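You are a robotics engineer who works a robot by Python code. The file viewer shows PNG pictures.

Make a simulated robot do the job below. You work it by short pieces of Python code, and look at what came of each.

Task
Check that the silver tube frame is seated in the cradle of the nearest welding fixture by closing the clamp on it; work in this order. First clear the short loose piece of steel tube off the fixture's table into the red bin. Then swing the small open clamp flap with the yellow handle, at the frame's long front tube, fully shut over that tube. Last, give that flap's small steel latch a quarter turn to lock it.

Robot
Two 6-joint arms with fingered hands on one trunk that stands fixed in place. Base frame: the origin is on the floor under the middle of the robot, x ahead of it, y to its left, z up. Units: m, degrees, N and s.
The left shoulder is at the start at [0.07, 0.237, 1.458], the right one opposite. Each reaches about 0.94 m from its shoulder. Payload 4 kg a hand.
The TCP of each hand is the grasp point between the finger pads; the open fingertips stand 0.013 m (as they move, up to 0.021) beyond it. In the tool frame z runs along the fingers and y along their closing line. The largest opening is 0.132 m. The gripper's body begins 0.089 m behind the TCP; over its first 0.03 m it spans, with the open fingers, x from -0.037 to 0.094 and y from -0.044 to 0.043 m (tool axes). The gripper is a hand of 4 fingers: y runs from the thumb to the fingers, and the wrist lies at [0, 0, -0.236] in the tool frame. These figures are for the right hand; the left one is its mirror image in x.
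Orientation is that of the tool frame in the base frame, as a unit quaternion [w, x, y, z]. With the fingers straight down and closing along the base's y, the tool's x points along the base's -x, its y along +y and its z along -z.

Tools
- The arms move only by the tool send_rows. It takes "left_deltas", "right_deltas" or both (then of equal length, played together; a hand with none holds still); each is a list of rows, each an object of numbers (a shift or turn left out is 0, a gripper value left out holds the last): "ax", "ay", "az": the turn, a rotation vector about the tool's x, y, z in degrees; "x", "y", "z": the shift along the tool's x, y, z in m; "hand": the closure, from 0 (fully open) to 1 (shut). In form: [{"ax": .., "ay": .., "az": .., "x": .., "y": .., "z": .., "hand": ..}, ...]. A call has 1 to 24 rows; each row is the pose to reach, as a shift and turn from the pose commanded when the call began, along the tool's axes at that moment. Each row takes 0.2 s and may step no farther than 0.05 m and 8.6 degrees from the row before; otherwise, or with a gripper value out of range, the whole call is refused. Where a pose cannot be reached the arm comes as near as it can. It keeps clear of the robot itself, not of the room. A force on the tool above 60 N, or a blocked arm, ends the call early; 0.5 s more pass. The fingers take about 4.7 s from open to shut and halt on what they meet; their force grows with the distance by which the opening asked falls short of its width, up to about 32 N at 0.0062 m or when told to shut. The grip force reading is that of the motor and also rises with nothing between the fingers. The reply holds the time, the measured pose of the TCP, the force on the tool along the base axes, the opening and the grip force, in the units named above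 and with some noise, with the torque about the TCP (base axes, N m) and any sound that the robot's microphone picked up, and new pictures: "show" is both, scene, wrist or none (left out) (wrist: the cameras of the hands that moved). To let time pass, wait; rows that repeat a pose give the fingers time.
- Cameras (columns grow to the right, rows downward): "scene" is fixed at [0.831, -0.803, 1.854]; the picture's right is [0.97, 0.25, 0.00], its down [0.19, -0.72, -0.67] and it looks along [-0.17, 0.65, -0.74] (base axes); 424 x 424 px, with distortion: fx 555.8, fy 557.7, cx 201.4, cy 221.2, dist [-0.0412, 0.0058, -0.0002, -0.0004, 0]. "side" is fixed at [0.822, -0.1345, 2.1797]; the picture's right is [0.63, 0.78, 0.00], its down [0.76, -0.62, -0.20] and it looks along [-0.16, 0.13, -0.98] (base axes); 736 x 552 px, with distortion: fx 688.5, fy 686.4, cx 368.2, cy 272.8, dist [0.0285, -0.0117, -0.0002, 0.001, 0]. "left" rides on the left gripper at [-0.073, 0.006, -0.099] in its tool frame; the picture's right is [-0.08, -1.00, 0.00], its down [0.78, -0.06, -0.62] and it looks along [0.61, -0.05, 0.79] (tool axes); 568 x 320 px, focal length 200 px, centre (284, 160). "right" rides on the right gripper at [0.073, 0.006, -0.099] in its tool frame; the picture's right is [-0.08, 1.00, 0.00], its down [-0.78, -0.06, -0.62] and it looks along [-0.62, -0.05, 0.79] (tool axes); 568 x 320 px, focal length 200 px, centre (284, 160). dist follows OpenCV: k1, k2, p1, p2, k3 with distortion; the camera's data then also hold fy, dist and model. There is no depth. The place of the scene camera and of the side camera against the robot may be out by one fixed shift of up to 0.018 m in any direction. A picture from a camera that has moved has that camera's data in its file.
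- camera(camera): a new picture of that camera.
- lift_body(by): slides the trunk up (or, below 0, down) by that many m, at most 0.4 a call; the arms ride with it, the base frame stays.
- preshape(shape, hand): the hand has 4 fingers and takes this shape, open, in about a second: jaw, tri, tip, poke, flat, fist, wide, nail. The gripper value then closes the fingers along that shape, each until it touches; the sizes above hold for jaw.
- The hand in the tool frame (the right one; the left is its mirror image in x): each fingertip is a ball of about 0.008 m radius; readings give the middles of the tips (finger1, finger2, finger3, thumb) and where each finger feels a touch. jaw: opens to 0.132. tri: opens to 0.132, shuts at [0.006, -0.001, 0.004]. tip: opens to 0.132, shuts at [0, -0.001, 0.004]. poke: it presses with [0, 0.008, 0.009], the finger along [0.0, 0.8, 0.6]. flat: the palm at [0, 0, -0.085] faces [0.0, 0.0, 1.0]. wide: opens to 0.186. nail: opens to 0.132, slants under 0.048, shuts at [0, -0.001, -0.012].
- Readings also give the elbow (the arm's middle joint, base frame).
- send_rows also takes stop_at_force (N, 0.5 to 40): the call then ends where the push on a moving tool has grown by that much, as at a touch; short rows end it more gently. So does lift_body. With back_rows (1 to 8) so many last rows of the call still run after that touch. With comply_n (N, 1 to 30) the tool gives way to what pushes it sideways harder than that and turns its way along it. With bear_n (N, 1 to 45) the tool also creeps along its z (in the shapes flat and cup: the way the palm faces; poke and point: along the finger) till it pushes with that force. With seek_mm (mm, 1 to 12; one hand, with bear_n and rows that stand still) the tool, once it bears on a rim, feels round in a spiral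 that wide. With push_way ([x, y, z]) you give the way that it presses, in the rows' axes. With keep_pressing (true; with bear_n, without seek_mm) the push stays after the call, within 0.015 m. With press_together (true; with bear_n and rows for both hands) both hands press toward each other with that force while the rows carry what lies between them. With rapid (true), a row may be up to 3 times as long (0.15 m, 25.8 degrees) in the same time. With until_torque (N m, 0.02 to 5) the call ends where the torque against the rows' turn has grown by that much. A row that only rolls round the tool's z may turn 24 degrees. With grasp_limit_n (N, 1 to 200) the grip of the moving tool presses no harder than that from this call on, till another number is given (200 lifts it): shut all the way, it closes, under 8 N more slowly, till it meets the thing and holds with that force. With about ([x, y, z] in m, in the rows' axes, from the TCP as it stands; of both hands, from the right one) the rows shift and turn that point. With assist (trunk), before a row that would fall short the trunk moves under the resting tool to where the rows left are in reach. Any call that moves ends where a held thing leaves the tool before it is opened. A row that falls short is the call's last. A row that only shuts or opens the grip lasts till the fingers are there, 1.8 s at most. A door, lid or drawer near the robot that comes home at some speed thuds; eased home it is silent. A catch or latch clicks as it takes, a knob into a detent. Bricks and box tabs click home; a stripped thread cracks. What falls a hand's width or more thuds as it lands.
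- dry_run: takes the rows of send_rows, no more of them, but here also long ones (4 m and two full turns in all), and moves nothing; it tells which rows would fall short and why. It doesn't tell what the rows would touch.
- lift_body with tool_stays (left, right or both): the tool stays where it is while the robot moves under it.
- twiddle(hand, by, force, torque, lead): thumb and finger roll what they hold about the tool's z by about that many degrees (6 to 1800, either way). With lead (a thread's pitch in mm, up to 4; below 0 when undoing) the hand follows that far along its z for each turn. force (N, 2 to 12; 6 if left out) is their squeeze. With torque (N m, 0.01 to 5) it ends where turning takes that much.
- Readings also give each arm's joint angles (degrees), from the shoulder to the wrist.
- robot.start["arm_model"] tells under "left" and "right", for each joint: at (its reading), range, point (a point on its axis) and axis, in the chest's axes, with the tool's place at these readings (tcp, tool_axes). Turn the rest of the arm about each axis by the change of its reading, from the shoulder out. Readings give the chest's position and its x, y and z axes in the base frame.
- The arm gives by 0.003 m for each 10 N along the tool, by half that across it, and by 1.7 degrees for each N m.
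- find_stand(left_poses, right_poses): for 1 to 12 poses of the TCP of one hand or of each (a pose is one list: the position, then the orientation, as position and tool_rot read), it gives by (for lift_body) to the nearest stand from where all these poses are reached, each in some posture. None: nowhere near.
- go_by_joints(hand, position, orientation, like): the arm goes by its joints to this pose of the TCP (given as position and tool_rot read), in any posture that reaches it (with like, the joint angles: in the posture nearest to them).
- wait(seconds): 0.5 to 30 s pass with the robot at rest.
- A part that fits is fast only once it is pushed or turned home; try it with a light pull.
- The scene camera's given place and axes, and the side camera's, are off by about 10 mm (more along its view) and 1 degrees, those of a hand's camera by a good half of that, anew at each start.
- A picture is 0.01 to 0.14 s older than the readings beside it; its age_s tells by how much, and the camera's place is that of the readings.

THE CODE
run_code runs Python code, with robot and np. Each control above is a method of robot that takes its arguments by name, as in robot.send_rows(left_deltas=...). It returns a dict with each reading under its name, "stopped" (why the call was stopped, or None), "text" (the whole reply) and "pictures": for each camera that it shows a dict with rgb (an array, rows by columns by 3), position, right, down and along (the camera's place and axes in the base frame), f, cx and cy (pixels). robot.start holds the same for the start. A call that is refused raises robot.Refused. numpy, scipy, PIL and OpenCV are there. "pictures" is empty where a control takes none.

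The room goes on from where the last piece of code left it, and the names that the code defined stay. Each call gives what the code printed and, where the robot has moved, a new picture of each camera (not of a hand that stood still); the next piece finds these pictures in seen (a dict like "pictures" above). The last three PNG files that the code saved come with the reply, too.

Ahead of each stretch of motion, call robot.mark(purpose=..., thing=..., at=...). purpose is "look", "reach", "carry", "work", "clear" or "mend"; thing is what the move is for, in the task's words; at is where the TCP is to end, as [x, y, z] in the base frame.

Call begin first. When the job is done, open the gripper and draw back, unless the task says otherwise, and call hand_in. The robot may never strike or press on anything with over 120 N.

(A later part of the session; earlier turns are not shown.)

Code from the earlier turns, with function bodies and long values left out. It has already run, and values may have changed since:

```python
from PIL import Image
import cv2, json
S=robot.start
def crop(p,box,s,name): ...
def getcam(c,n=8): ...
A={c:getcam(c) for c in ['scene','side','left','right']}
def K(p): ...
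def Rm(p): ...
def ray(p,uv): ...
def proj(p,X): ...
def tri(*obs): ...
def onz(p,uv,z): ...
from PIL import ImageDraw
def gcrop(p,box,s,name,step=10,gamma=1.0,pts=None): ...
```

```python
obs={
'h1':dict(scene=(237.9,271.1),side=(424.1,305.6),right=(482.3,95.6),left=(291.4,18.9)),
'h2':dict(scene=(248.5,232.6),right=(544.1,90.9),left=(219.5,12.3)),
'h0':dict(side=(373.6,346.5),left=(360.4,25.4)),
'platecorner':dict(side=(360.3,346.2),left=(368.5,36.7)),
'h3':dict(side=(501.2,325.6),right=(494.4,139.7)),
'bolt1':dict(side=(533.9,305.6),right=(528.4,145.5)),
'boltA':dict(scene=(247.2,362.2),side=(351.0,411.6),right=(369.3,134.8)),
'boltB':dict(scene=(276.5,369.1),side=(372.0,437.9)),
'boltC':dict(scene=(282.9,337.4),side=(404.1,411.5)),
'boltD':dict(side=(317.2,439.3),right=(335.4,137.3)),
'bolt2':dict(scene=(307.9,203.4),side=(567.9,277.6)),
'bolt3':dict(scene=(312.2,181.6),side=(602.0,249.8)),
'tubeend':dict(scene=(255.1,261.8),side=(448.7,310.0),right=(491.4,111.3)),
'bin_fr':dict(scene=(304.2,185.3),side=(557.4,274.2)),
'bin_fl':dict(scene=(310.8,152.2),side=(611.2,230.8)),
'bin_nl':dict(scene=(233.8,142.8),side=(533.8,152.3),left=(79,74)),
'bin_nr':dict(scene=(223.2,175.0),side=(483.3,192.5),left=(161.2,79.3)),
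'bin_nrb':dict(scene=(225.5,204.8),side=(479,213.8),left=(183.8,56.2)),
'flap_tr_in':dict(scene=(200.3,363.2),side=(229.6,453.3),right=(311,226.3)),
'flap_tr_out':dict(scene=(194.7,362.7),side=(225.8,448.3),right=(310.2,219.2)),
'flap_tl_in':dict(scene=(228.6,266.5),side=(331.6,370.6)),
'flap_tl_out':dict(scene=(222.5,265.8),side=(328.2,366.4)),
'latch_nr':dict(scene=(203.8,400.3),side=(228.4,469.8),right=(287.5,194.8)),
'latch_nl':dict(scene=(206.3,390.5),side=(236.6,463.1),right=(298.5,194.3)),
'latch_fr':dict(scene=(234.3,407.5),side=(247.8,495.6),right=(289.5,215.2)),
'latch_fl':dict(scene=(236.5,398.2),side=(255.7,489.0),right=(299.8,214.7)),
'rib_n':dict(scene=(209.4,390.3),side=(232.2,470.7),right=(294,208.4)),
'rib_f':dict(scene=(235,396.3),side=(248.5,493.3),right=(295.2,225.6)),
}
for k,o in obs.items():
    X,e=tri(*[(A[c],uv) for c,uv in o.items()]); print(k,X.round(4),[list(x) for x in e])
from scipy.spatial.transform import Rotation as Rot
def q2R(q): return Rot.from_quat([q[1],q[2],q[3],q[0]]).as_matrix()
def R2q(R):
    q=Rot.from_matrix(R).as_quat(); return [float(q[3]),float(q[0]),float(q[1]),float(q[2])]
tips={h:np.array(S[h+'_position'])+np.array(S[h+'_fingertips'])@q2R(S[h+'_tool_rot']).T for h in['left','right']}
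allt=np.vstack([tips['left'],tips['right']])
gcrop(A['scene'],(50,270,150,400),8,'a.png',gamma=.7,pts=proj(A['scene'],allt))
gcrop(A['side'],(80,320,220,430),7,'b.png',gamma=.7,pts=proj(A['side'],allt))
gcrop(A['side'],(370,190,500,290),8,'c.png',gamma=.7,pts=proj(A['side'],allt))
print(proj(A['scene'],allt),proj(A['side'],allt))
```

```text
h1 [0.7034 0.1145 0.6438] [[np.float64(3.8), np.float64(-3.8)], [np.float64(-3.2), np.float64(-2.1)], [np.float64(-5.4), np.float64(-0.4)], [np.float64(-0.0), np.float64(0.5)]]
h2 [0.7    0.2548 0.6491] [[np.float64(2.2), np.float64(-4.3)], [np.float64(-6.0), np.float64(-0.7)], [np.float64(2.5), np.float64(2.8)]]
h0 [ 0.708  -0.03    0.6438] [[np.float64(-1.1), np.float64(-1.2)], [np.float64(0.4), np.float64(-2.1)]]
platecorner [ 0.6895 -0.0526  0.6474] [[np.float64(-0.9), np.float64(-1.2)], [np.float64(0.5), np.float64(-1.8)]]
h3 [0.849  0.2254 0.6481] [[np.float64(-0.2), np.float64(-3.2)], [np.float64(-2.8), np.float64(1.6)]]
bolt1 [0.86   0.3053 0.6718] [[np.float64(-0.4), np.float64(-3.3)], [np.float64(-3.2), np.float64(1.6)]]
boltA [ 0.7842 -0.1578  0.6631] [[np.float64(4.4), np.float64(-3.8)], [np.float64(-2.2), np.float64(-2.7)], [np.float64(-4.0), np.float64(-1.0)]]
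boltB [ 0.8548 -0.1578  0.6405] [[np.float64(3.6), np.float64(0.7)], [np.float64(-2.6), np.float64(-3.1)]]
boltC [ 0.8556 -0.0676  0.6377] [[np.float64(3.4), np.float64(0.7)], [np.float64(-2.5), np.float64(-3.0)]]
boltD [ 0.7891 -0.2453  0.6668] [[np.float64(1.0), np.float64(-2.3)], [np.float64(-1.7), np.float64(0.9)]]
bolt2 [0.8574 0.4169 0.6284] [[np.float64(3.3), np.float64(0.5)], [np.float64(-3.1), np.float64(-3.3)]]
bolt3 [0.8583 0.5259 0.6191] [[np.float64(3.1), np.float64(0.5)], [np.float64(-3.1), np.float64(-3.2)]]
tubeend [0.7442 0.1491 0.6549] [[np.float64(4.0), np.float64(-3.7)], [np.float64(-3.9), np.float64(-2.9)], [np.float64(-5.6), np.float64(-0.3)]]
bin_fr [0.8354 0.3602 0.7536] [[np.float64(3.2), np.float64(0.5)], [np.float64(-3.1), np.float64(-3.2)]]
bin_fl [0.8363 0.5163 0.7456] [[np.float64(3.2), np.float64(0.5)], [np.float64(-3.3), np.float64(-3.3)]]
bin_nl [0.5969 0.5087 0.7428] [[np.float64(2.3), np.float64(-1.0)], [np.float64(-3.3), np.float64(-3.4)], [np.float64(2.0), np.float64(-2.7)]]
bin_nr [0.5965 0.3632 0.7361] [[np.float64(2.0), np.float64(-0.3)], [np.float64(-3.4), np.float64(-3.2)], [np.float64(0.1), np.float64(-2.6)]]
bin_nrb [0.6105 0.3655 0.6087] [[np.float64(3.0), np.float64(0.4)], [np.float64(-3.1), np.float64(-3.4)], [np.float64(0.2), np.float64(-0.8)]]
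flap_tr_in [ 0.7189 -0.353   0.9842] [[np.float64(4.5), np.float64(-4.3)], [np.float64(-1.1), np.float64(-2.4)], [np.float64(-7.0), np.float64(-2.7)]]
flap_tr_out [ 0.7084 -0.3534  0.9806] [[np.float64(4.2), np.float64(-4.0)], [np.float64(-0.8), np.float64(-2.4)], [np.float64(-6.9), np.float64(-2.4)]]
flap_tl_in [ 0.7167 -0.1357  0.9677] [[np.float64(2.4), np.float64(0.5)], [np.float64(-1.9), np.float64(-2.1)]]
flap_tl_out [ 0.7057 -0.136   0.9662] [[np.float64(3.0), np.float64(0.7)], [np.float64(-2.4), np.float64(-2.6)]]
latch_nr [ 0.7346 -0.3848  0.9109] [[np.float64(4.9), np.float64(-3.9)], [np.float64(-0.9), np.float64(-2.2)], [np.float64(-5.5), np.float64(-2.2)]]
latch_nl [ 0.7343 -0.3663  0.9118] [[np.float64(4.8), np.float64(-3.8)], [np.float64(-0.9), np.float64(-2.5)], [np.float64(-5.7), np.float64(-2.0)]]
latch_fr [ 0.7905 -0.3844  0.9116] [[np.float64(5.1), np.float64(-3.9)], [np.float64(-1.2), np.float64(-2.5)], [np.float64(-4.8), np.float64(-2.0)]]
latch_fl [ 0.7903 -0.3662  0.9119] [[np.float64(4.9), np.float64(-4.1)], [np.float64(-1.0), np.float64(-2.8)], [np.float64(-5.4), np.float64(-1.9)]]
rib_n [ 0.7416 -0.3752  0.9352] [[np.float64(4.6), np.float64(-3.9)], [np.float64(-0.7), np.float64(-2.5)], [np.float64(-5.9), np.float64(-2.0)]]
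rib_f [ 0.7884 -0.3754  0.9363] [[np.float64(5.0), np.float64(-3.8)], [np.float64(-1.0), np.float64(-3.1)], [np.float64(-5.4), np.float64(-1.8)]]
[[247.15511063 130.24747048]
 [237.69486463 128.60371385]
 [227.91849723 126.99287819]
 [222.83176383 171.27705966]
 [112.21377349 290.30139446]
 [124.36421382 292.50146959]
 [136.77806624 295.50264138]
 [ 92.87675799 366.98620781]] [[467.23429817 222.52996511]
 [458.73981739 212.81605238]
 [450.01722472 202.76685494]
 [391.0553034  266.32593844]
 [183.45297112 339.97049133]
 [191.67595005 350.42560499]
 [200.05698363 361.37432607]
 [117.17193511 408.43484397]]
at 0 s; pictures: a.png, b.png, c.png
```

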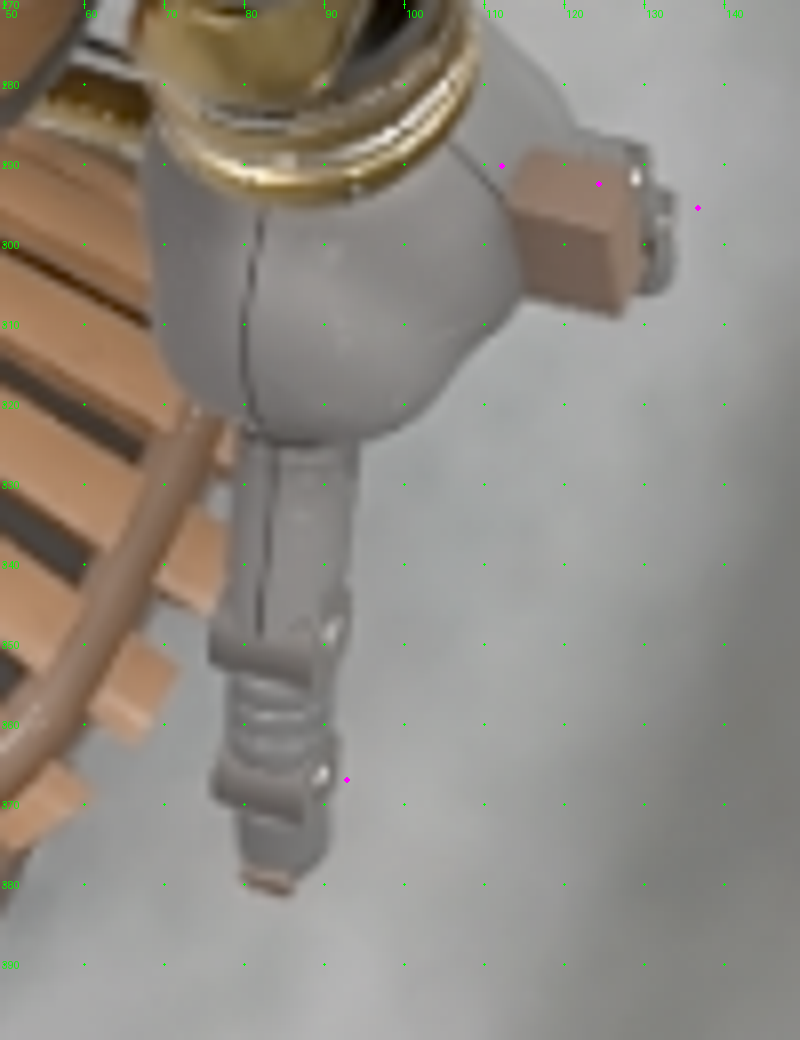

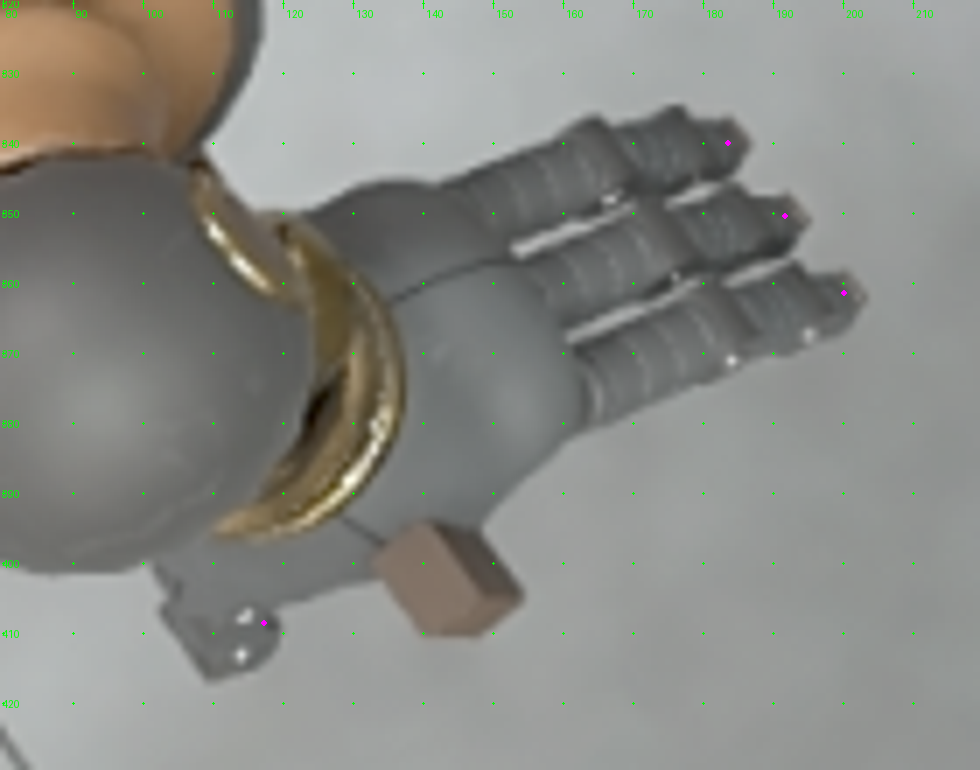

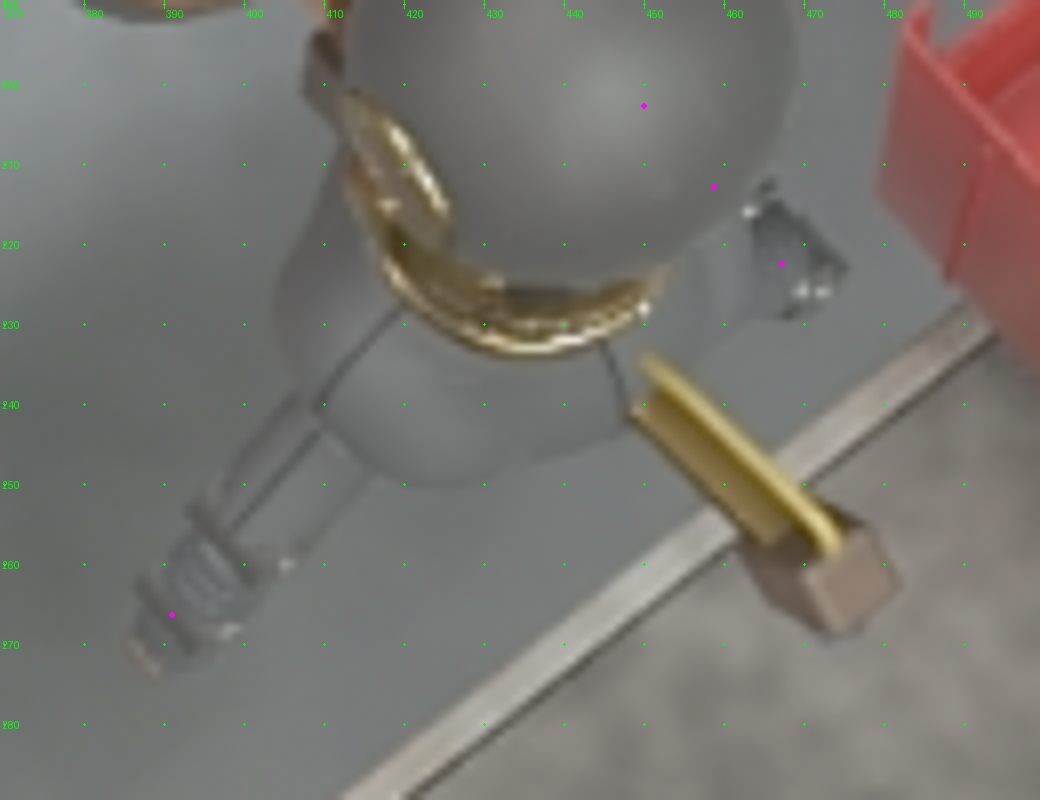

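```python
from scipy.optimize import least_squares
np.set_printoptions(suppress=True,precision=4,linewidth=160)
V={c:(c,A[c]) for c in A}   # view name -> (camera, picture)
known=[('scene',tips['right'][3],(84.5,375)),('scene',tips['left'][3],(217.6,178)),('scene',tips['left'][0],(242.7,137.3)),('scene',tips['left'][1],(233,135.3)),
 ('side',tips['right'][0],(182,340.5)),('side',tips['right'][1],(190.5,351)),('side',tips['right'][2],(198.7,362)),('side',tips['left'][3],(390.5,267.8))]
cams=['scene','side','left','right']
def corr(p,d):
    q=dict(p);R=Rm(p)
    q['position']=np.array(p['position'])+R.T@d[:3]
    R2=Rot.from_rotvec(d[3:6]).as_matrix()@R
    q['right'],q['down'],q['along']=R2
    return q
level=[['h1','h2','h0','h3'],['boltA','boltB','boltC','boltD'],['bolt1','bolt2','bolt3'],['bin_fr','bin_fl'],['flap_tr_in','flap_tl_in'],['flap_tr_out','flap_tl_out'],['latch_nr','latch_nl','latch_fr','latch_fl'],['rib_n','rib_f']]
def BA():
    names=list(obs)
    X0=np.array([tri(*[(V[c][1],uv) for c,uv in obs[k].items()])[0] for k in names])
    def res(x):
        D={c:x[6*i:6*i+6] for i,c in enumerate(cams)}
        C={v:corr(p,D[c]) for v,(c,p) in V.items()}
        X=dict(zip(names,x[24:].reshape(-1,3))); r=[]
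        for k in names:
            for c,uv in obs[k].items(): r+=list((proj(C[c],X[k])[0]-uv)/0.5)
        for c,Xk,uv in known: r+=list((proj(C[c],Xk)[0]-uv)/(1.0 if V[c][0] in('scene','side') else 2.5))
        for c in cams:
            s=1 if c in('scene','side') else .45
            r+=list(D[c][:3]/(0.01*s))+list(D[c][3:]/(np.radians(.8)*s*1.1))
        for g in level:
            z=np.array([X[k][2] for k in g]); r+=list((z-z.mean())/0.001)
        return np.array(r)
    s=least_squares(res,np.r_[np.zeros(24),X0.ravel()],loss='soft_l1',x_scale=0.01)
    cov=np.linalg.inv(s.jac.T@s.jac); sd=np.sqrt(np.diag(cov))[24:].reshape(-1,3)
    D={c:s.x[6*i:6*i+6] for i,c in enumerate(cams)}
    C={v:corr(p,D[c]) for v,(c,p) in V.items()}
    X=dict(zip(names,s.x[24:].reshape(-1,3)))
    for c in cams: print(c,D[c][:3],np.degrees(D[c][3:]))
    for i,k in enumerate(names): print(k,X[k],sd[i],np.round([np.linalg.norm(proj(C[c],X[k])[0]-uv) for c,uv in obs[k].items()],1))
    print([np.round(proj(C[c],Xk)[0]-uv,1) for c,Xk,uv in known])
    return D,C,X
D,C,X=BA()
gcrop(A['right'],(100,70,480,260),3,'a.png',gamma=.7,step=20,pts=proj(C['right'],tips['right']))
gcrop(A['left'],(100,70,480,260),3,'b.png',gamma=.7,step=20,pts=proj(C['left'],tips['left']))
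```

```text
scene [ 0.0028 -0.0075  0.0005] [-0.3185 -0.4638  0.6317]
side [ 0.0041 -0.0012  0.0086] [-0.0692  0.2269  0.4101]
left [-0.0011  0.0002 -0.0092] [ 0.1444  0.0707 -0.0744]
right [-0.0031  0.0051  0.0016] [ 0.0918  0.1345 -0.0717]
h1 [0.7084 0.1163 0.6537] [0.0023 0.0028 0.005 ] [0.2 0.4 0.2 0.1]
h2 [0.7083 0.2615 0.6537] [0.0024 0.0036 0.0051] [0.3 0.2 0.1]
h0 [ 0.7084 -0.0282  0.6536] [0.0023 0.0024 0.0051] [0.2 0.1]
platecorner [ 0.6901 -0.051   0.6552] [0.0023 0.0023 0.0071] [0. 0.]
h3 [0.8482 0.2213 0.6536] [0.0027 0.0035 0.0051] [0.  0.1]
bolt1 [0.859  0.301  0.6763] [0.0027 0.004  0.0054] [0.1 0.2]
boltA [ 0.7889 -0.1541  0.6736] [0.0022 0.0019 0.0046] [0.2 0.1 0.1]
boltB [ 0.8591 -0.1532  0.6736] [0.0024 0.002  0.0046] [0. 0.]
boltC [ 0.8593 -0.0657  0.6735] [0.0024 0.0023 0.0046] [0.2 0.2]
boltD [ 0.7893 -0.246   0.6735] [0.0023 0.0018 0.0046] [0.2 0.3]
bolt2 [0.8584 0.4009 0.6762] [0.0027 0.0046 0.0055] [0.1 0. ]
bolt3 [0.8584 0.5017 0.6759] [0.0029 0.0053 0.0056] [0.7 0.2]
tubeend [0.749  0.1514 0.6644] [0.0024 0.0032 0.0051] [0.4 0.4 0.2]
bin_fr [0.8369 0.3473 0.7944] [0.0022 0.0041 0.0052] [0.2 0.1]
bin_fl [0.837  0.4941 0.7941] [0.0025 0.0051 0.0052] [0.3 0.1]
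bin_nl [0.6058 0.4913 0.7776] [0.0025 0.0052 0.0056] [0.2 0.1 0.1]
bin_nr [0.6064 0.3499 0.7734] [0.0023 0.0042 0.0054] [0.2 0.2 0.2]
bin_nrb [0.621  0.3514 0.6532] [0.0027 0.0046 0.0067] [0.7 0.3 0.4]
flap_tr_in [ 0.7235 -0.3484  0.9911] [0.0012 0.0011 0.0028] [0.3 0.1 0.2]
flap_tr_out [ 0.7129 -0.3489  0.9876] [0.0012 0.0011 0.0028] [0.2 0.1 0.1]
flap_tl_in [ 0.7221 -0.1325  0.9909] [0.0013 0.0013 0.0028] [0.5 0.4]
flap_tl_out [ 0.7115 -0.1323  0.9881] [0.0012 0.0013 0.0029] [0.4 0.3]
latch_nr [ 0.7389 -0.3799  0.9194] [0.0014 0.0012 0.0031] [0.2 0.2 0. ]
latch_nl [ 0.7387 -0.3615  0.9198] [0.0014 0.0012 0.0031] [0.1 0.1 0.1]
latch_fr [ 0.7945 -0.3792  0.9196] [0.0016 0.0013 0.0031] [0.1 0.4 0.4]
latch_fl [ 0.7944 -0.3613  0.9197] [0.0015 0.0012 0.0031] [0.1 0.1 0.2]
rib_n [ 0.7458 -0.3704  0.9431] [0.0014 0.0012 0.003 ] [0.2 0.2 0.2]
rib_f [ 0.7924 -0.3704  0.9436] [0.0015 0.0012 0.003 ] [0.4 0.4 0.1]
[array([ 0.1, -1. ]), array([-0.1,  0.1]), array([-0.3, -0.1]), array([-0.1,  0.1]), array([-0. ,  0.2]), array([-0.4,  0.3]), array([-0.2,  0.4]), array([1. , 0.2])]
at 0 s; pictures: a.png, b.png
```

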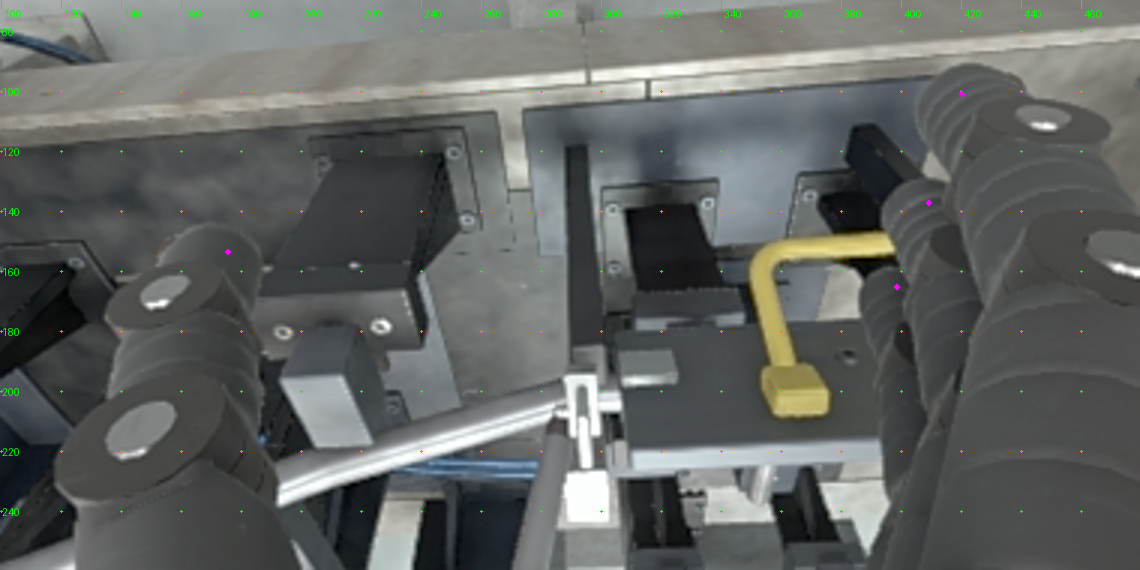

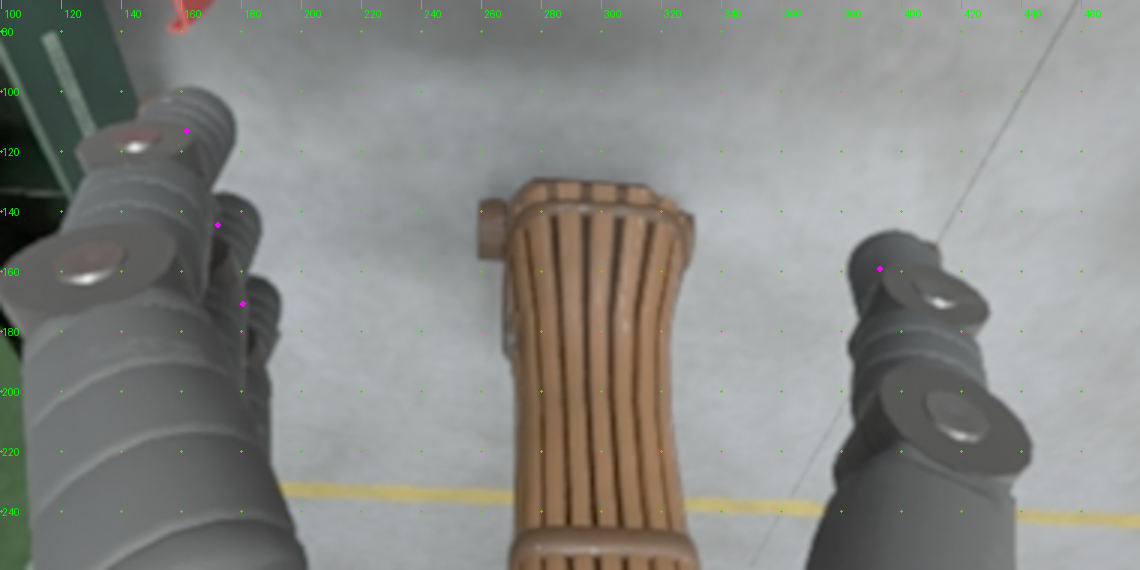

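```python
known+=[('right',tips['right'][0],(421,104)),('right',tips['right'][1],(408.5,141)),('right',tips['right'][2],(399,169)),('right',tips['right'][3],(168.5,157)),
 ('left',tips['left'][0],(163.5,112)),('left',tips['left'][1],(174,145.5)),('left',tips['left'][2],(182,172)),('left',tips['left'][3],(396,159))]
obs.update({
'tubefar':dict(scene=(259.4,246.8),side=(469.0,293.3),right=(516.7,109.3)),
'hinge_l':dict(scene=(238.8,296.3),side=(344,385.3)),
'chan_nr':dict(scene=(281,234.3),side=(450.3,339.8)),
'chan_nl':dict(scene=(288,207.3),side=(481.8,314.8)),
'pad_r':dict(scene=(225.6,310.5),side=(294.2,415.8)),
'pad_l':dict(scene=(229.4,295.3),side=(310.5,401.0)),
'hand_r':dict(scene=(195.2,346.5),side=(269.5,404),right=(355.5,156)),
'hand_l':dict(scene=(210,297),side=(317,365.5),left=(501,68.5)),
'foot_r':dict(scene=(199,333.6),side=(256.8,417.3),right=(357.3,201)),
'post_l':dict(scene=(246,292.7),side=(351.8,388)),
})
D,C,X=BA()
def line_from(p1,a1,b1,p2,a2,b2):
    pl=[]
    for p,a,b in((p1,a1,b1),(p2,a2,b2)):
        o,d1=ray(p,a);_,d2=ray(p,b);n=np.cross(d1,d2);n/=np.linalg.norm(n);pl.append((n,n@o))
    def at(y):
        M=np.array([pl[0][0],pl[1][0],[0,1,0]]);return np.linalg.solve(M,[pl[0][1],pl[1][1],y])
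    return at
gcrop(A['side'],(130,400,400,552),4,'a.png',gamma=.7)
gcrop(A['scene'],(170,330,424,424),5,'b.png',gamma=.7)
gcrop(A['right'],(0,150,420,320),3,'c.png',gamma=.7,step=20)
```

```text
scene [ 0.0036 -0.0043  0.0002] [-0.4301 -0.4155  0.719 ]
side [ 0.0056 -0.0016  0.0089] [-0.0665  0.2701  0.4855]
left [-0.0025  0.     -0.0099] [ 0.2052 -0.1071 -0.043 ]
right [-0.0024  0.0024  0.0024] [ 0.1748  0.147  -0.1723]
h1 [0.7082 0.1168 0.6528] [0.0019 0.002  0.0033] [0.2 0.5 0.2 0.2]
h2 [0.708  0.262  0.6528] [0.0021 0.0026 0.0034] [0.2 0.1 0. ]
h0 [ 0.7087 -0.028   0.6528] [0.0019 0.0019 0.0034] [0.1 0.1]
platecorner [ 0.6905 -0.0505  0.6567] [0.002  0.0019 0.0052] [0.1 0. ]
h3 [0.8481 0.2221 0.6526] [0.0023 0.0026 0.0035] [0.1 0.2]
bolt1 [0.8589 0.3018 0.6751] [0.0023 0.0031 0.004 ] [0.2 0.2]
boltA [ 0.7891 -0.1533  0.6712] [0.0019 0.0017 0.0033] [0.2 0.1 0.1]
boltB [ 0.8594 -0.1523  0.6712] [0.0021 0.0018 0.0033] [0.1 0.1]
boltC [ 0.8594 -0.0646  0.6711] [0.0021 0.0019 0.0033] [0.2 0.1]
boltD [ 0.7895 -0.2453  0.671 ] [0.002  0.0017 0.0034] [0.1 0.2]
bolt2 [0.8578 0.4021 0.6751] [0.0023 0.0036 0.0041] [0.1 0.1]
bolt3 [0.8577 0.5029 0.6748] [0.0025 0.0041 0.0042] [0.5 0.2]
tubeend [0.7488 0.1522 0.663 ] [0.002  0.0025 0.0037] [0.5 0.3 0.1]
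bin_fr [0.8364 0.3482 0.7937] [0.0019 0.0033 0.0041] [0.2 0.1]
bin_fl [0.8363 0.4951 0.7935] [0.0021 0.004  0.0041] [0.3 0.1]
bin_nl [0.605  0.4919 0.7772] [0.0022 0.0039 0.0041] [0.2 0.2 0.1]
bin_nr [0.6058 0.3507 0.7726] [0.002  0.0031 0.0043] [0.1 0.3 0.2]
bin_nrb [0.6204 0.3519 0.6527] [0.0024 0.0036 0.0055] [0.7 0.3 0.4]
flap_tr_in [ 0.7238 -0.3479  0.9881] [0.0012 0.0011 0.0016] [0.5 0.1 0.4]
flap_tr_out [ 0.7133 -0.3485  0.9845] [0.0012 0.0011 0.0016] [0.2 0.3 0.3]
flap_tl_in [ 0.7221 -0.1316  0.988 ] [0.0012 0.0013 0.0019] [0.4 0.3]
flap_tl_out [ 0.7114 -0.1315  0.9851] [0.0012 0.0013 0.002 ] [0.5 0.4]
latch_nr [ 0.7393 -0.3795  0.9161] [0.0013 0.0012 0.002 ] [0.2 0.  0.2]
latch_nl [ 0.7391 -0.3611  0.9165] [0.0013 0.0012 0.0019] [0.  0.2 0.2]
latch_fr [ 0.795  -0.3789  0.9164] [0.0015 0.0013 0.002 ] [0.2 0.3 0.3]
latch_fl [ 0.7949 -0.3609  0.9166] [0.0014 0.0012 0.002 ] [0.1 0.2 0.3]
rib_n [ 0.7462 -0.3701  0.9399] [0.0013 0.0012 0.0019] [0.2 0.3 0.3]
rib_f [ 0.7929 -0.37    0.9406] [0.0015 0.0012 0.002 ] [0.4 0.5 0. ]
tubefar [0.7482 0.2116 0.6635] [0.0021 0.0027 0.0041] [0.9 0.3 0.7]
hinge_l [ 0.7491 -0.1305  0.8946] [0.0012 0.0014 0.0029] [0.2 0.2]
chan_nr [0.8056 0.078  0.8783] [0.0014 0.002  0.0033] [0.1 0.1]
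chan_nl [0.8069 0.151  0.8966] [0.0016 0.0024 0.0035] [0.7 0.4]
pad_r [ 0.741  -0.2278  0.9805] [0.0012 0.0012 0.0026] [0.5 0.4]
pad_l [ 0.739  -0.1913  0.9785] [0.0011 0.0012 0.0025] [0. 0.]
hand_r [ 0.6915 -0.2614  0.8821] [0.0013 0.0014 0.0023] [0.2 1.8 1.1]
hand_l [ 0.6898 -0.1439  0.885 ] [0.0014 0.0019 0.0027] [0.9 2.  0.2]
foot_r [ 0.7031 -0.2812  0.9664] [0.0011 0.0011 0.0016] [0.3 0.4 1. ]
post_l [ 0.7622 -0.1224  0.9014] [0.0012 0.0014 0.0029] [0.2 0.2]
[array([-0.1, -2.1]), array([ 0.1, -0.3]), array([-0.1, -0.4]), array([ 0.2, -0.1]), array([-0.5,  0.1]), array([-0.9,  0.2]), array([-0.7,  0.3]), array([0.7, 0.4]), array([-1. ,  0.8]), array([ 0.4, -0.1]), array([-0.9, -0.2]), array([5.2, 0.6]), array([0.7, 1.4]), array([-0.1, -0.9]), array([ 0.1, -1.4]), array([-2.4,  0.4])]
at 0 s; pictures: a.png, b.png, c.png
```

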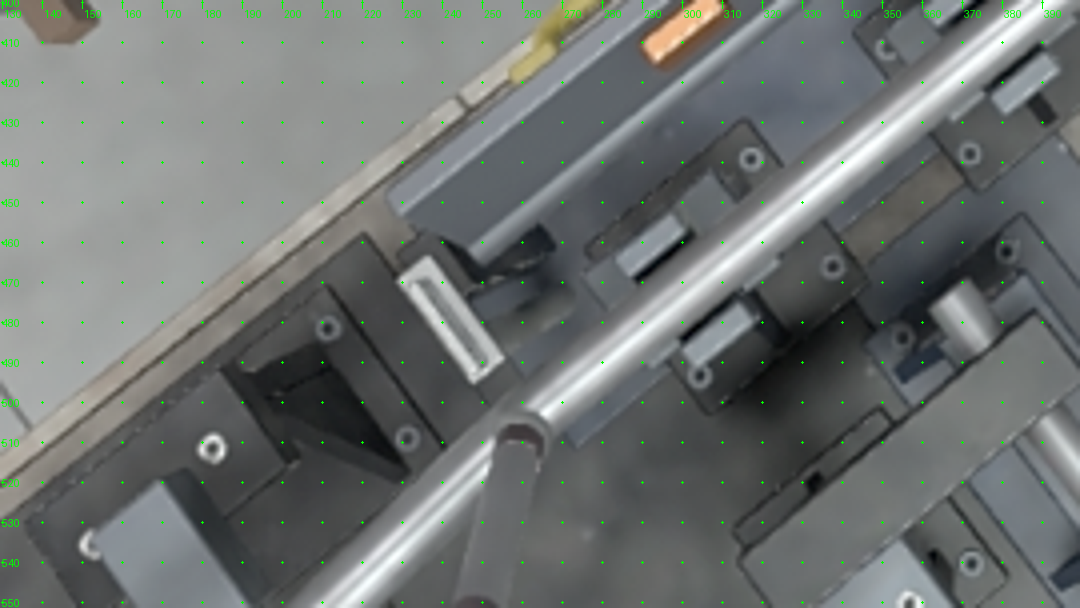

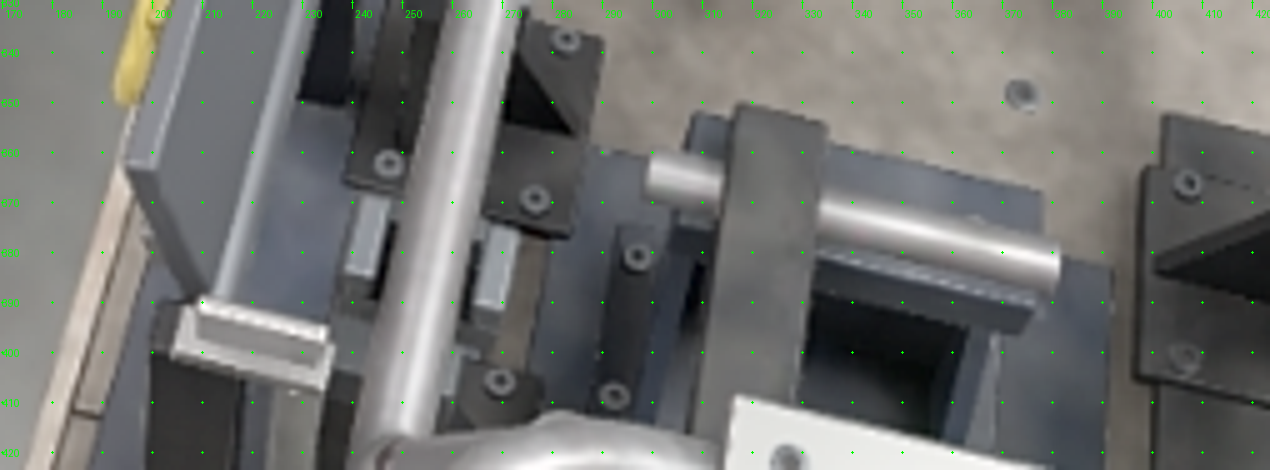

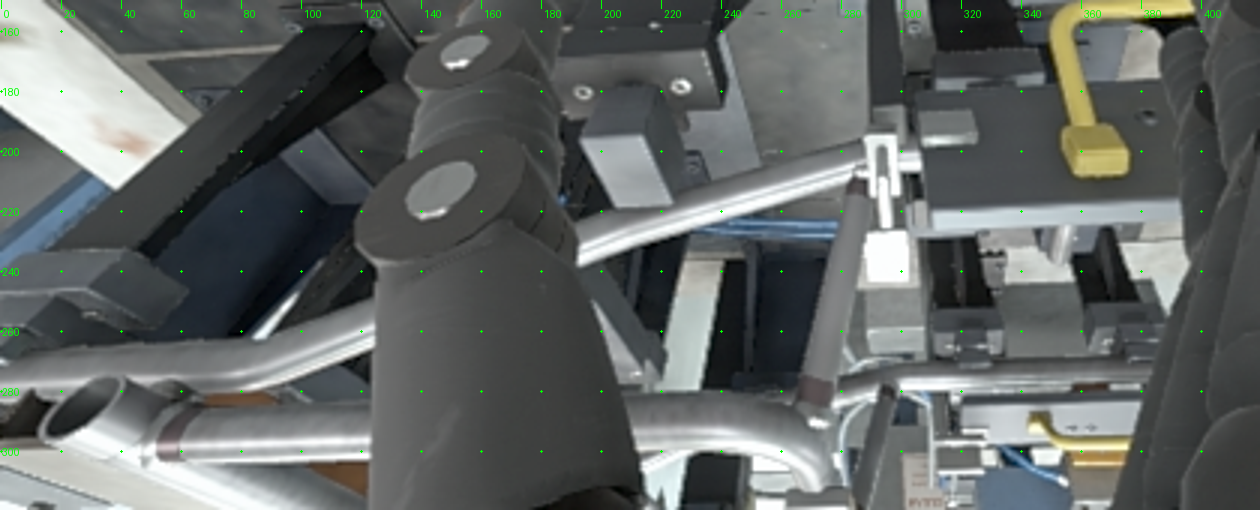

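```python
AM=S['arm_model']
def FK(h,q,chest_z):
    m=AM[h];R=np.eye(3);t=np.zeros(3);pts=[]
    for i in range(7):
        a=np.array(m['axis'][i]);p=np.array(m['point'][i]);pts.append(R@p+t)
        if np.linalg.norm(a)<.5: continue
        Ri=Rot.from_rotvec(a/np.linalg.norm(a)*np.radians(q[i]-m['at'][i])).as_matrix()
        t=R@(p-Ri@p)+t;R=R@Ri
    o=np.array([0,0,chest_z])
    return R@np.array(m['tcp'])+t+o,R@np.array(m['tool_axes']).T,np.array(pts)+o
idx=[0,1,3,4,5,6]
def IK(h,p,R,cz,q0=None):
    m=AM[h];q0=np.array(m['at'] if q0 is None else q0,float);rg=np.array(m['range'])[idx]
    def f(x):
        q=np.zeros(7);q[idx]=x;pp,RR,_=FK(h,q,cz)
        return np.r_[(pp-p)*1000,np.degrees(Rot.from_matrix(RR@R.T).as_rotvec())*3]
    s=least_squares(f,np.clip(q0[idx],rg[:,0]+.01,rg[:,1]-.01),bounds=(rg[:,0],rg[:,1]))
    q=np.zeros(7);q[idx]=s.x;return q,np.linalg.norm(s.fun)
def Rx(a):return Rot.from_euler('x',a,degrees=True).as_matrix()
def Ry(a):return Rot.from_euler('y',a,degrees=True).as_matrix()
def Rz(a):return Rot.from_euler('z',a,degrees=True).as_matrix()
R0=np.diag([-1.,1,-1])
for e in [2,10,20,30,40,50]:
    q=np.array(AM['right']['at']);q[3]=e;_,_,pts=FK('right',q,0);print(e,np.linalg.norm(pts[5]-pts[1]))
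for lean in[6,9,12]:
  for dz in[-.3,-.32,-.35]:
    Rg=Ry(-lean)@Rz(-90)@R0
    print(lean,dz,IK('left',np.array([.748,.182,.671]),Rg,1.458+dz))
print('bin',IK('left',np.array([.70,.422,.68]),Ry(-5)@R0,1.138))
ft=line_from(C['scene'],(277.5,290),(257.5,375),C['side'],(400,392.5),(300,472.5));print(ft(0),ft(-.3))
print('brace',tri((C['side'],(259,508)),(C['right'],(285,211))),tri((C['side'],(248.5,550)),(C['right'],(271.5,277))))
print('edge',onz(C['side'],(440,266),.653),onz(C['side'],(200,464),.653))
print('binfloor',tri((C['side'],(525.7,177.5)),(C['left'],(120,51.5)),(C['scene'],(236,174.3))))
print(robot.find_stand(left_poses=[[.748,.182,.671]+R2q(Ry(-9)@Rz(-90)@R0),[.70,.422,.68]+R2q(Ry(-5)@R0)])['text'])
```

```text
2 0.700960157350201
10 0.7027666762835298
20 0.7002133789255987
30 0.6923341006185825
40 0.6791889138518165
50 0.6608780502368918
6 -0.3 (array([ 63.8819,  -4.479 ,   0.    ,  10.2073,  -2.5663, -68.1957,   4.7576]), np.float64(0.06510894812129842))
6 -0.32 (array([ 57.5998,  -4.6217,   0.    ,  26.1919,  -2.9373, -77.9226,   4.2488]), np.float64(7.903259040003956e-13))
6 -0.35 (array([ 55.7032,  -4.7793,   0.    ,  34.9033,  -3.1053, -84.7373,   3.9425]), np.float64(4.968086330579603e-12))
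9 -0.3 (array([ 53.5853,  -4.687 ,   0.    ,  30.2397,  -3.4584, -74.9718,   4.2   ]), np.float64(3.4763693515534643e-13))
9 -0.32 (array([ 52.3016,  -4.8044,   0.    ,  36.051 ,  -3.5578, -79.4978,   3.9568]), np.float64(3.7533803147242113e-13))
9 -0.35 (array([ 51.6227,  -4.9651,   0.    ,  42.3425,  -3.6682, -85.1072,   3.6883]), np.float64(1.7082095567007942e-12))
12 -0.3 (array([ 49.0448,  -4.8594,   0.    ,  38.3839,  -4.0072, -75.5865,   3.9389]), np.float64(2.0327423518400604e-13))
12 -0.32 (array([ 48.4162,  -4.9807,   0.    ,  42.8959,  -4.079 , -79.4665,   3.7164]), np.float64(1.733317744912268e-13))
12 -0.35 (array([ 48.2427,  -5.1501,   0.    ,  48.2196,  -4.1738, -84.6118,   3.4506]), np.float64(2.774517376096172e-12))
bin (array([ 48.3452,  17.056 ,   0.    ,  42.4269,  12.3212, -87.1498,  77.4897]), np.float64(4.660376610726775e-13))
[0.823  0.     0.7207] [ 0.8209 -0.3     0.851 ]
brace (array([ 0.8243, -0.3861,  0.8832]), [array([-1.8,  1.7]), array([ 1.9, -0.5])]) (array([ 0.8648, -0.4148,  0.9941]), [array([-1.8,  1.3]), array([ 1.8, -0.5])])
edge [0.6596 0.2029 0.653 ] [ 0.6745 -0.4723  0.653 ]
binfloor (array([0.6199, 0.4923, 0.6523]), [array([-0.3, -0.3]), array([ 0. , -0.2]), array([0.1, 0. ])])
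by: -0.5
at 0 s; pictures: scene, side
```

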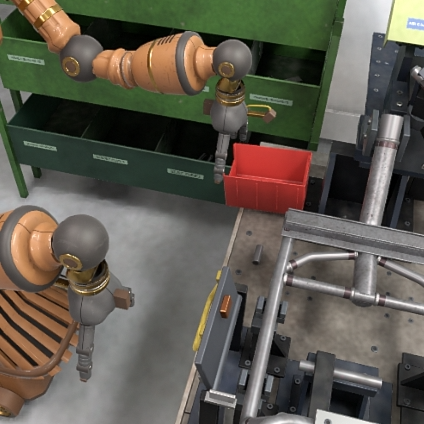

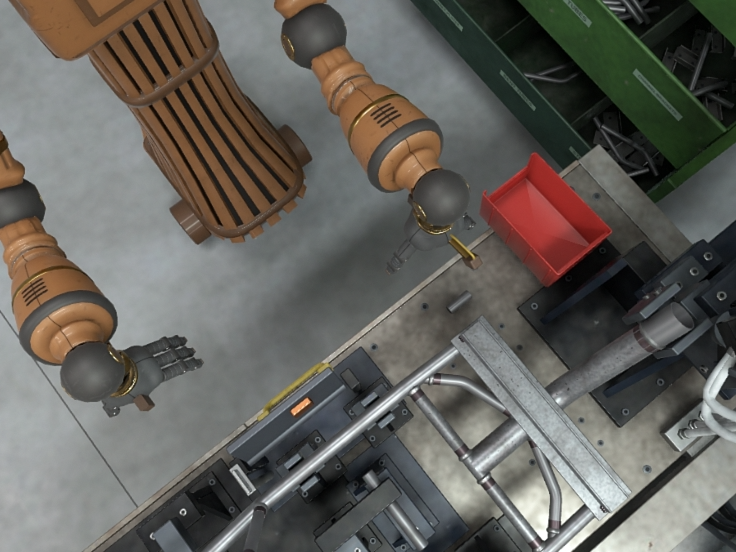

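```python
from scipy.spatial.transform import Slerp
from scipy.interpolate import PchipInterpolator
cmd={'left':(np.array([0.6535,0.1276,1.0476]),R0.copy()),'right':(np.array([0.5565,-0.3677,1.046]),R0.copy())}
def mkrows(h,poses,hands=None):
    p0,Rc=cmd[h];rows=[]
    for i,(p,R) in enumerate(poses):
        d=Rc.T@(np.array(p)-p0);a=np.degrees(Rot.from_matrix(Rc.T@R).as_rotvec())
        r=dict(x=d[0],y=d[1],z=d[2],ax=a[0],ay=a[1],az=a[2])
        if hands is not None:
            v=hands if np.isscalar(hands) else hands[i]
            if v is not None: r['hand']=v
        rows.append({k:float(v) for k,v in r.items()})
    return rows
def show(r,h):
    print('\n'.join(l for l in r['text'].split('\n') if not l.startswith('left' if h=='right' else 'right') and not l.startswith('chest axes')))
def meas(r,h): return np.array(r[h+'_position']),q2R(r[h+'_tool_rot'])
def go(h,poses,hands=None,**kw):
    global last
    r=robot.send_rows(**{h+'_deltas':mkrows(h,poses,hands)},**kw);last=r
    pm,Rmm=meas(r,h)
    if r['stopped'] or any(k in kw for k in('bear_n','comply_n')): cmd[h]=(pm,Rmm)
    else: cmd[h]=(np.array(poses[-1][0],float),poses[-1][1])
    show(r,h);print('stopped',r['stopped'],'err',pm-poses[-1][0],np.degrees(Rot.from_matrix(Rmm@poses[-1][1].T).as_rotvec()))
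    return r
def dry(h,poses):
    print(robot.dry_run(**{h+'_deltas':mkrows(h,poses)})['text'])
def ease(n,k=.6):
    t=np.arange(1,n+1)/n; return (1-k)*t+k*(3*t*t-2*t**3)
def bez(P,t):
    P=[np.array(p,float) for p in P]
    while len(P)>1: P=[(1-t)*a+t*b for a,b in zip(P,P[1:])]
    return P[0]
def slerp(Ra,Rb,t): return Ra@Rot.from_rotvec(t*Rot.from_matrix(Ra.T@Rb).as_rotvec()).as_matrix()
def path(h,pts,R,n,k=.6):
    p0,Rc=cmd[h]; return [(bez([p0]+list(pts),t),slerp(Rc,R,t)) for t in ease(n,k)]
def steps(h,poses):
    q=[cmd[h]]+poses
    print('max step',max(np.linalg.norm(b[0]-a[0]) for a,b in zip(q,q[1:])),max(np.degrees(Rot.from_matrix(a[1].T@b[1]).magnitude()) for a,b in zip(q,q[1:])))
Rg=Ry(-8)@Rz(-90)@R0
pg=np.array([.7475,.182,.671])
pre=pg-Rg[:,2]*.042
robot.mark(purpose='reach',thing='short loose piece of steel tube',at=pg.tolist())
r=robot.lift_body(by=-0.32);print(r['text'])
for h in cmd: cmd[h]=(cmd[h][0]+[0,0,-.32],cmd[h][1])
ps=path('left',[(.72,.182,.735),pre],Rg,16);steps('left',ps);dry('left',ps)
if not r['stopped']: r=go('left',ps,0.66)
```

```text
time_s: 4.5
left_position: [0.6538, 0.1274, 0.7277]
left_tool_rot: [0.0, 0.0, 1.0, 0.0]
left_contact_force: [0.0, 0.3, -0.2]
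left_torque: [-0.01, 0.01, -0.02]
left_grip_width: 0.1319
left_grip_force: 0.1
left_shape: jaw
left_fingertips: [[-0.0225, 0.0742, 0.0054], [-0.0002, 0.0741, 0.0051], [0.023, 0.0742, 0.0052], [-0.0002, -0.0762, 0.0038]]
left_joint angles: [40.2, -12.1, 0.0, 66.9, -9.7, -107.5, 94.9]
left_elbow: [0.321, 0.159, 0.8913]
right_position: [0.5563, -0.3687, 0.7271]
right_tool_rot: [0.001, 0.0, 1.0, 0.001]
right_contact_force: [0.0, -0.2, 0.3]
right_torque: [0.0, 0.04, -0.01]
right_grip_width: 0.1318
right_grip_force: 0.0
right_shape: jaw
right_fingertips: [[0.0233, 0.0733, 0.0053], [0.0005, 0.0738, 0.0044], [-0.0226, 0.0738, 0.0051], [0.0001, -0.0745, 0.004]]
right_joint angles: [23.7, 20.3, 0.0, 91.8, 20.7, -115.2, -89.3]
right_elbow: [0.2332, -0.3599, 0.8437]
trunk travel left (down, up): [-0.62, 0.32]
chest position: [0.0001, -0.0013, 1.1371]
chest axes: [[1.0, 0.0, -0.0003], [0.0, 1.0, 0.0001], [0.0003, -0.0001, 1.0]]
max step 0.009879314102796502 7.308703664712717
every row is in reach
left fingertips at the last pose, as now bent (base frame): [[0.816, 0.159, 0.718], [0.816, 0.182, 0.718], [0.816, 0.205, 0.718], [0.667, 0.182, 0.698]]
time_s: 8.1
left_position: [0.7421, 0.1815, 0.7115]
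left_tool_rot: [0.048, 0.705, 0.706, 0.048]
left_contact_force: [0.6, 0.2, -0.5]
left_torque: [0.01, -0.02, -0.03]
left_grip_width: 0.044
left_grip_force: 0.0
left_shape: jaw
left_fingertips: [[-0.0226, 0.0302, 0.0049], [0.0004, 0.0293, 0.005], [0.0231, 0.0295, 0.0056], [0.0003, -0.0314, 0.0041]]
left_joint angles: [51.0, -5.1, 0.0, 45.6, -3.7, -88.9, 3.7]
left_elbow: [0.369, 0.2065, 0.9394]
left joints allow a turn about the tool's z of: [170.0, -160.0]
trunk travel left (down, up): [-0.62, 0.32]
chest position: [0.0002, -0.0011, 1.137]
stopped None err [ 0.0004 -0.0005 -0.0011] [-0.0057  0.2155  0.0808]
at 8 s; pictures: scene, right, left, side
```

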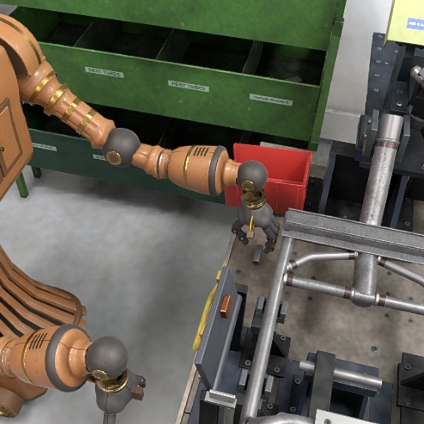

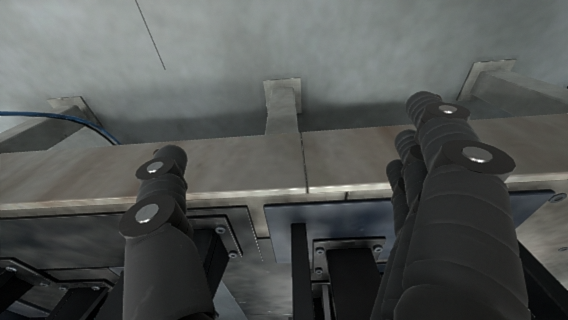

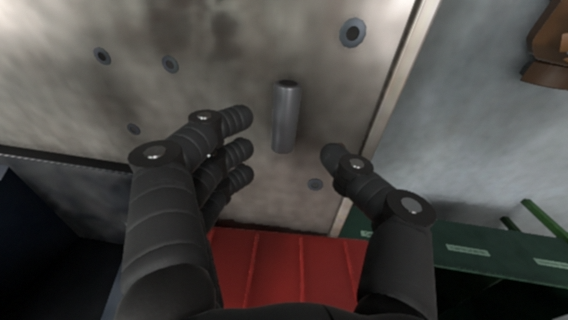

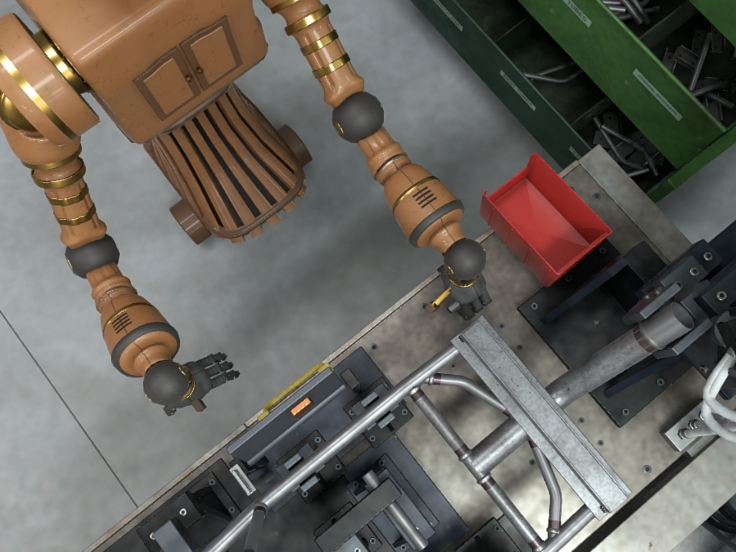

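```python
L1=getcam('left');R1=getcam('right');Sc1=getcam('scene')
V['L1']=('left',L1);V['R1']=('right',R1)
def tipsW(r,h): return np.array(r[h+'_position'])+np.array(r[h+'_fingertips'])@q2R(r[h+'_tool_rot']).T
t1=tipsW(last,'left')
c=corr(L1,D['left'])
pp=np.vstack([X['h1'],X['h2'],X['h3'],X['tubeend'],X['tubefar'],t1]);print(proj(c,pp))
gcrop(L1,(110,10,390,210),4,'a.png',gamma=.6,pts=proj(c,pp))
gcrop(Sc1,(220,200,300,280),12,'b.png',gamma=.6,pts=proj(C['scene'],pp))
c=corr(R1,D['right']);pp=np.vstack([X[k] for k in['h0','platecorner','boltA','boltD']]);print(proj(c,pp))
gcrop(R1,(250,170,568,320),4,'c.png',gamma=.6,pts=proj(c,pp))
```

```text
[[353.8979  38.8288]
 [316.2477 186.6893]
 [190.5524 139.7355]
 [288.8341  88.0604]
 [283.5453 151.105 ]
 [239.9622 119.6384]
 [243.2911 150.3426]
 [244.5969 174.3556]
 [331.48   156.5195]]
[[559.6166 195.563 ]
 [555.0176 189.0127]
 [441.9848 245.4902]
 [379.0886 248.0786]]
at 8 s; pictures: a.png, b.png, c.png
```

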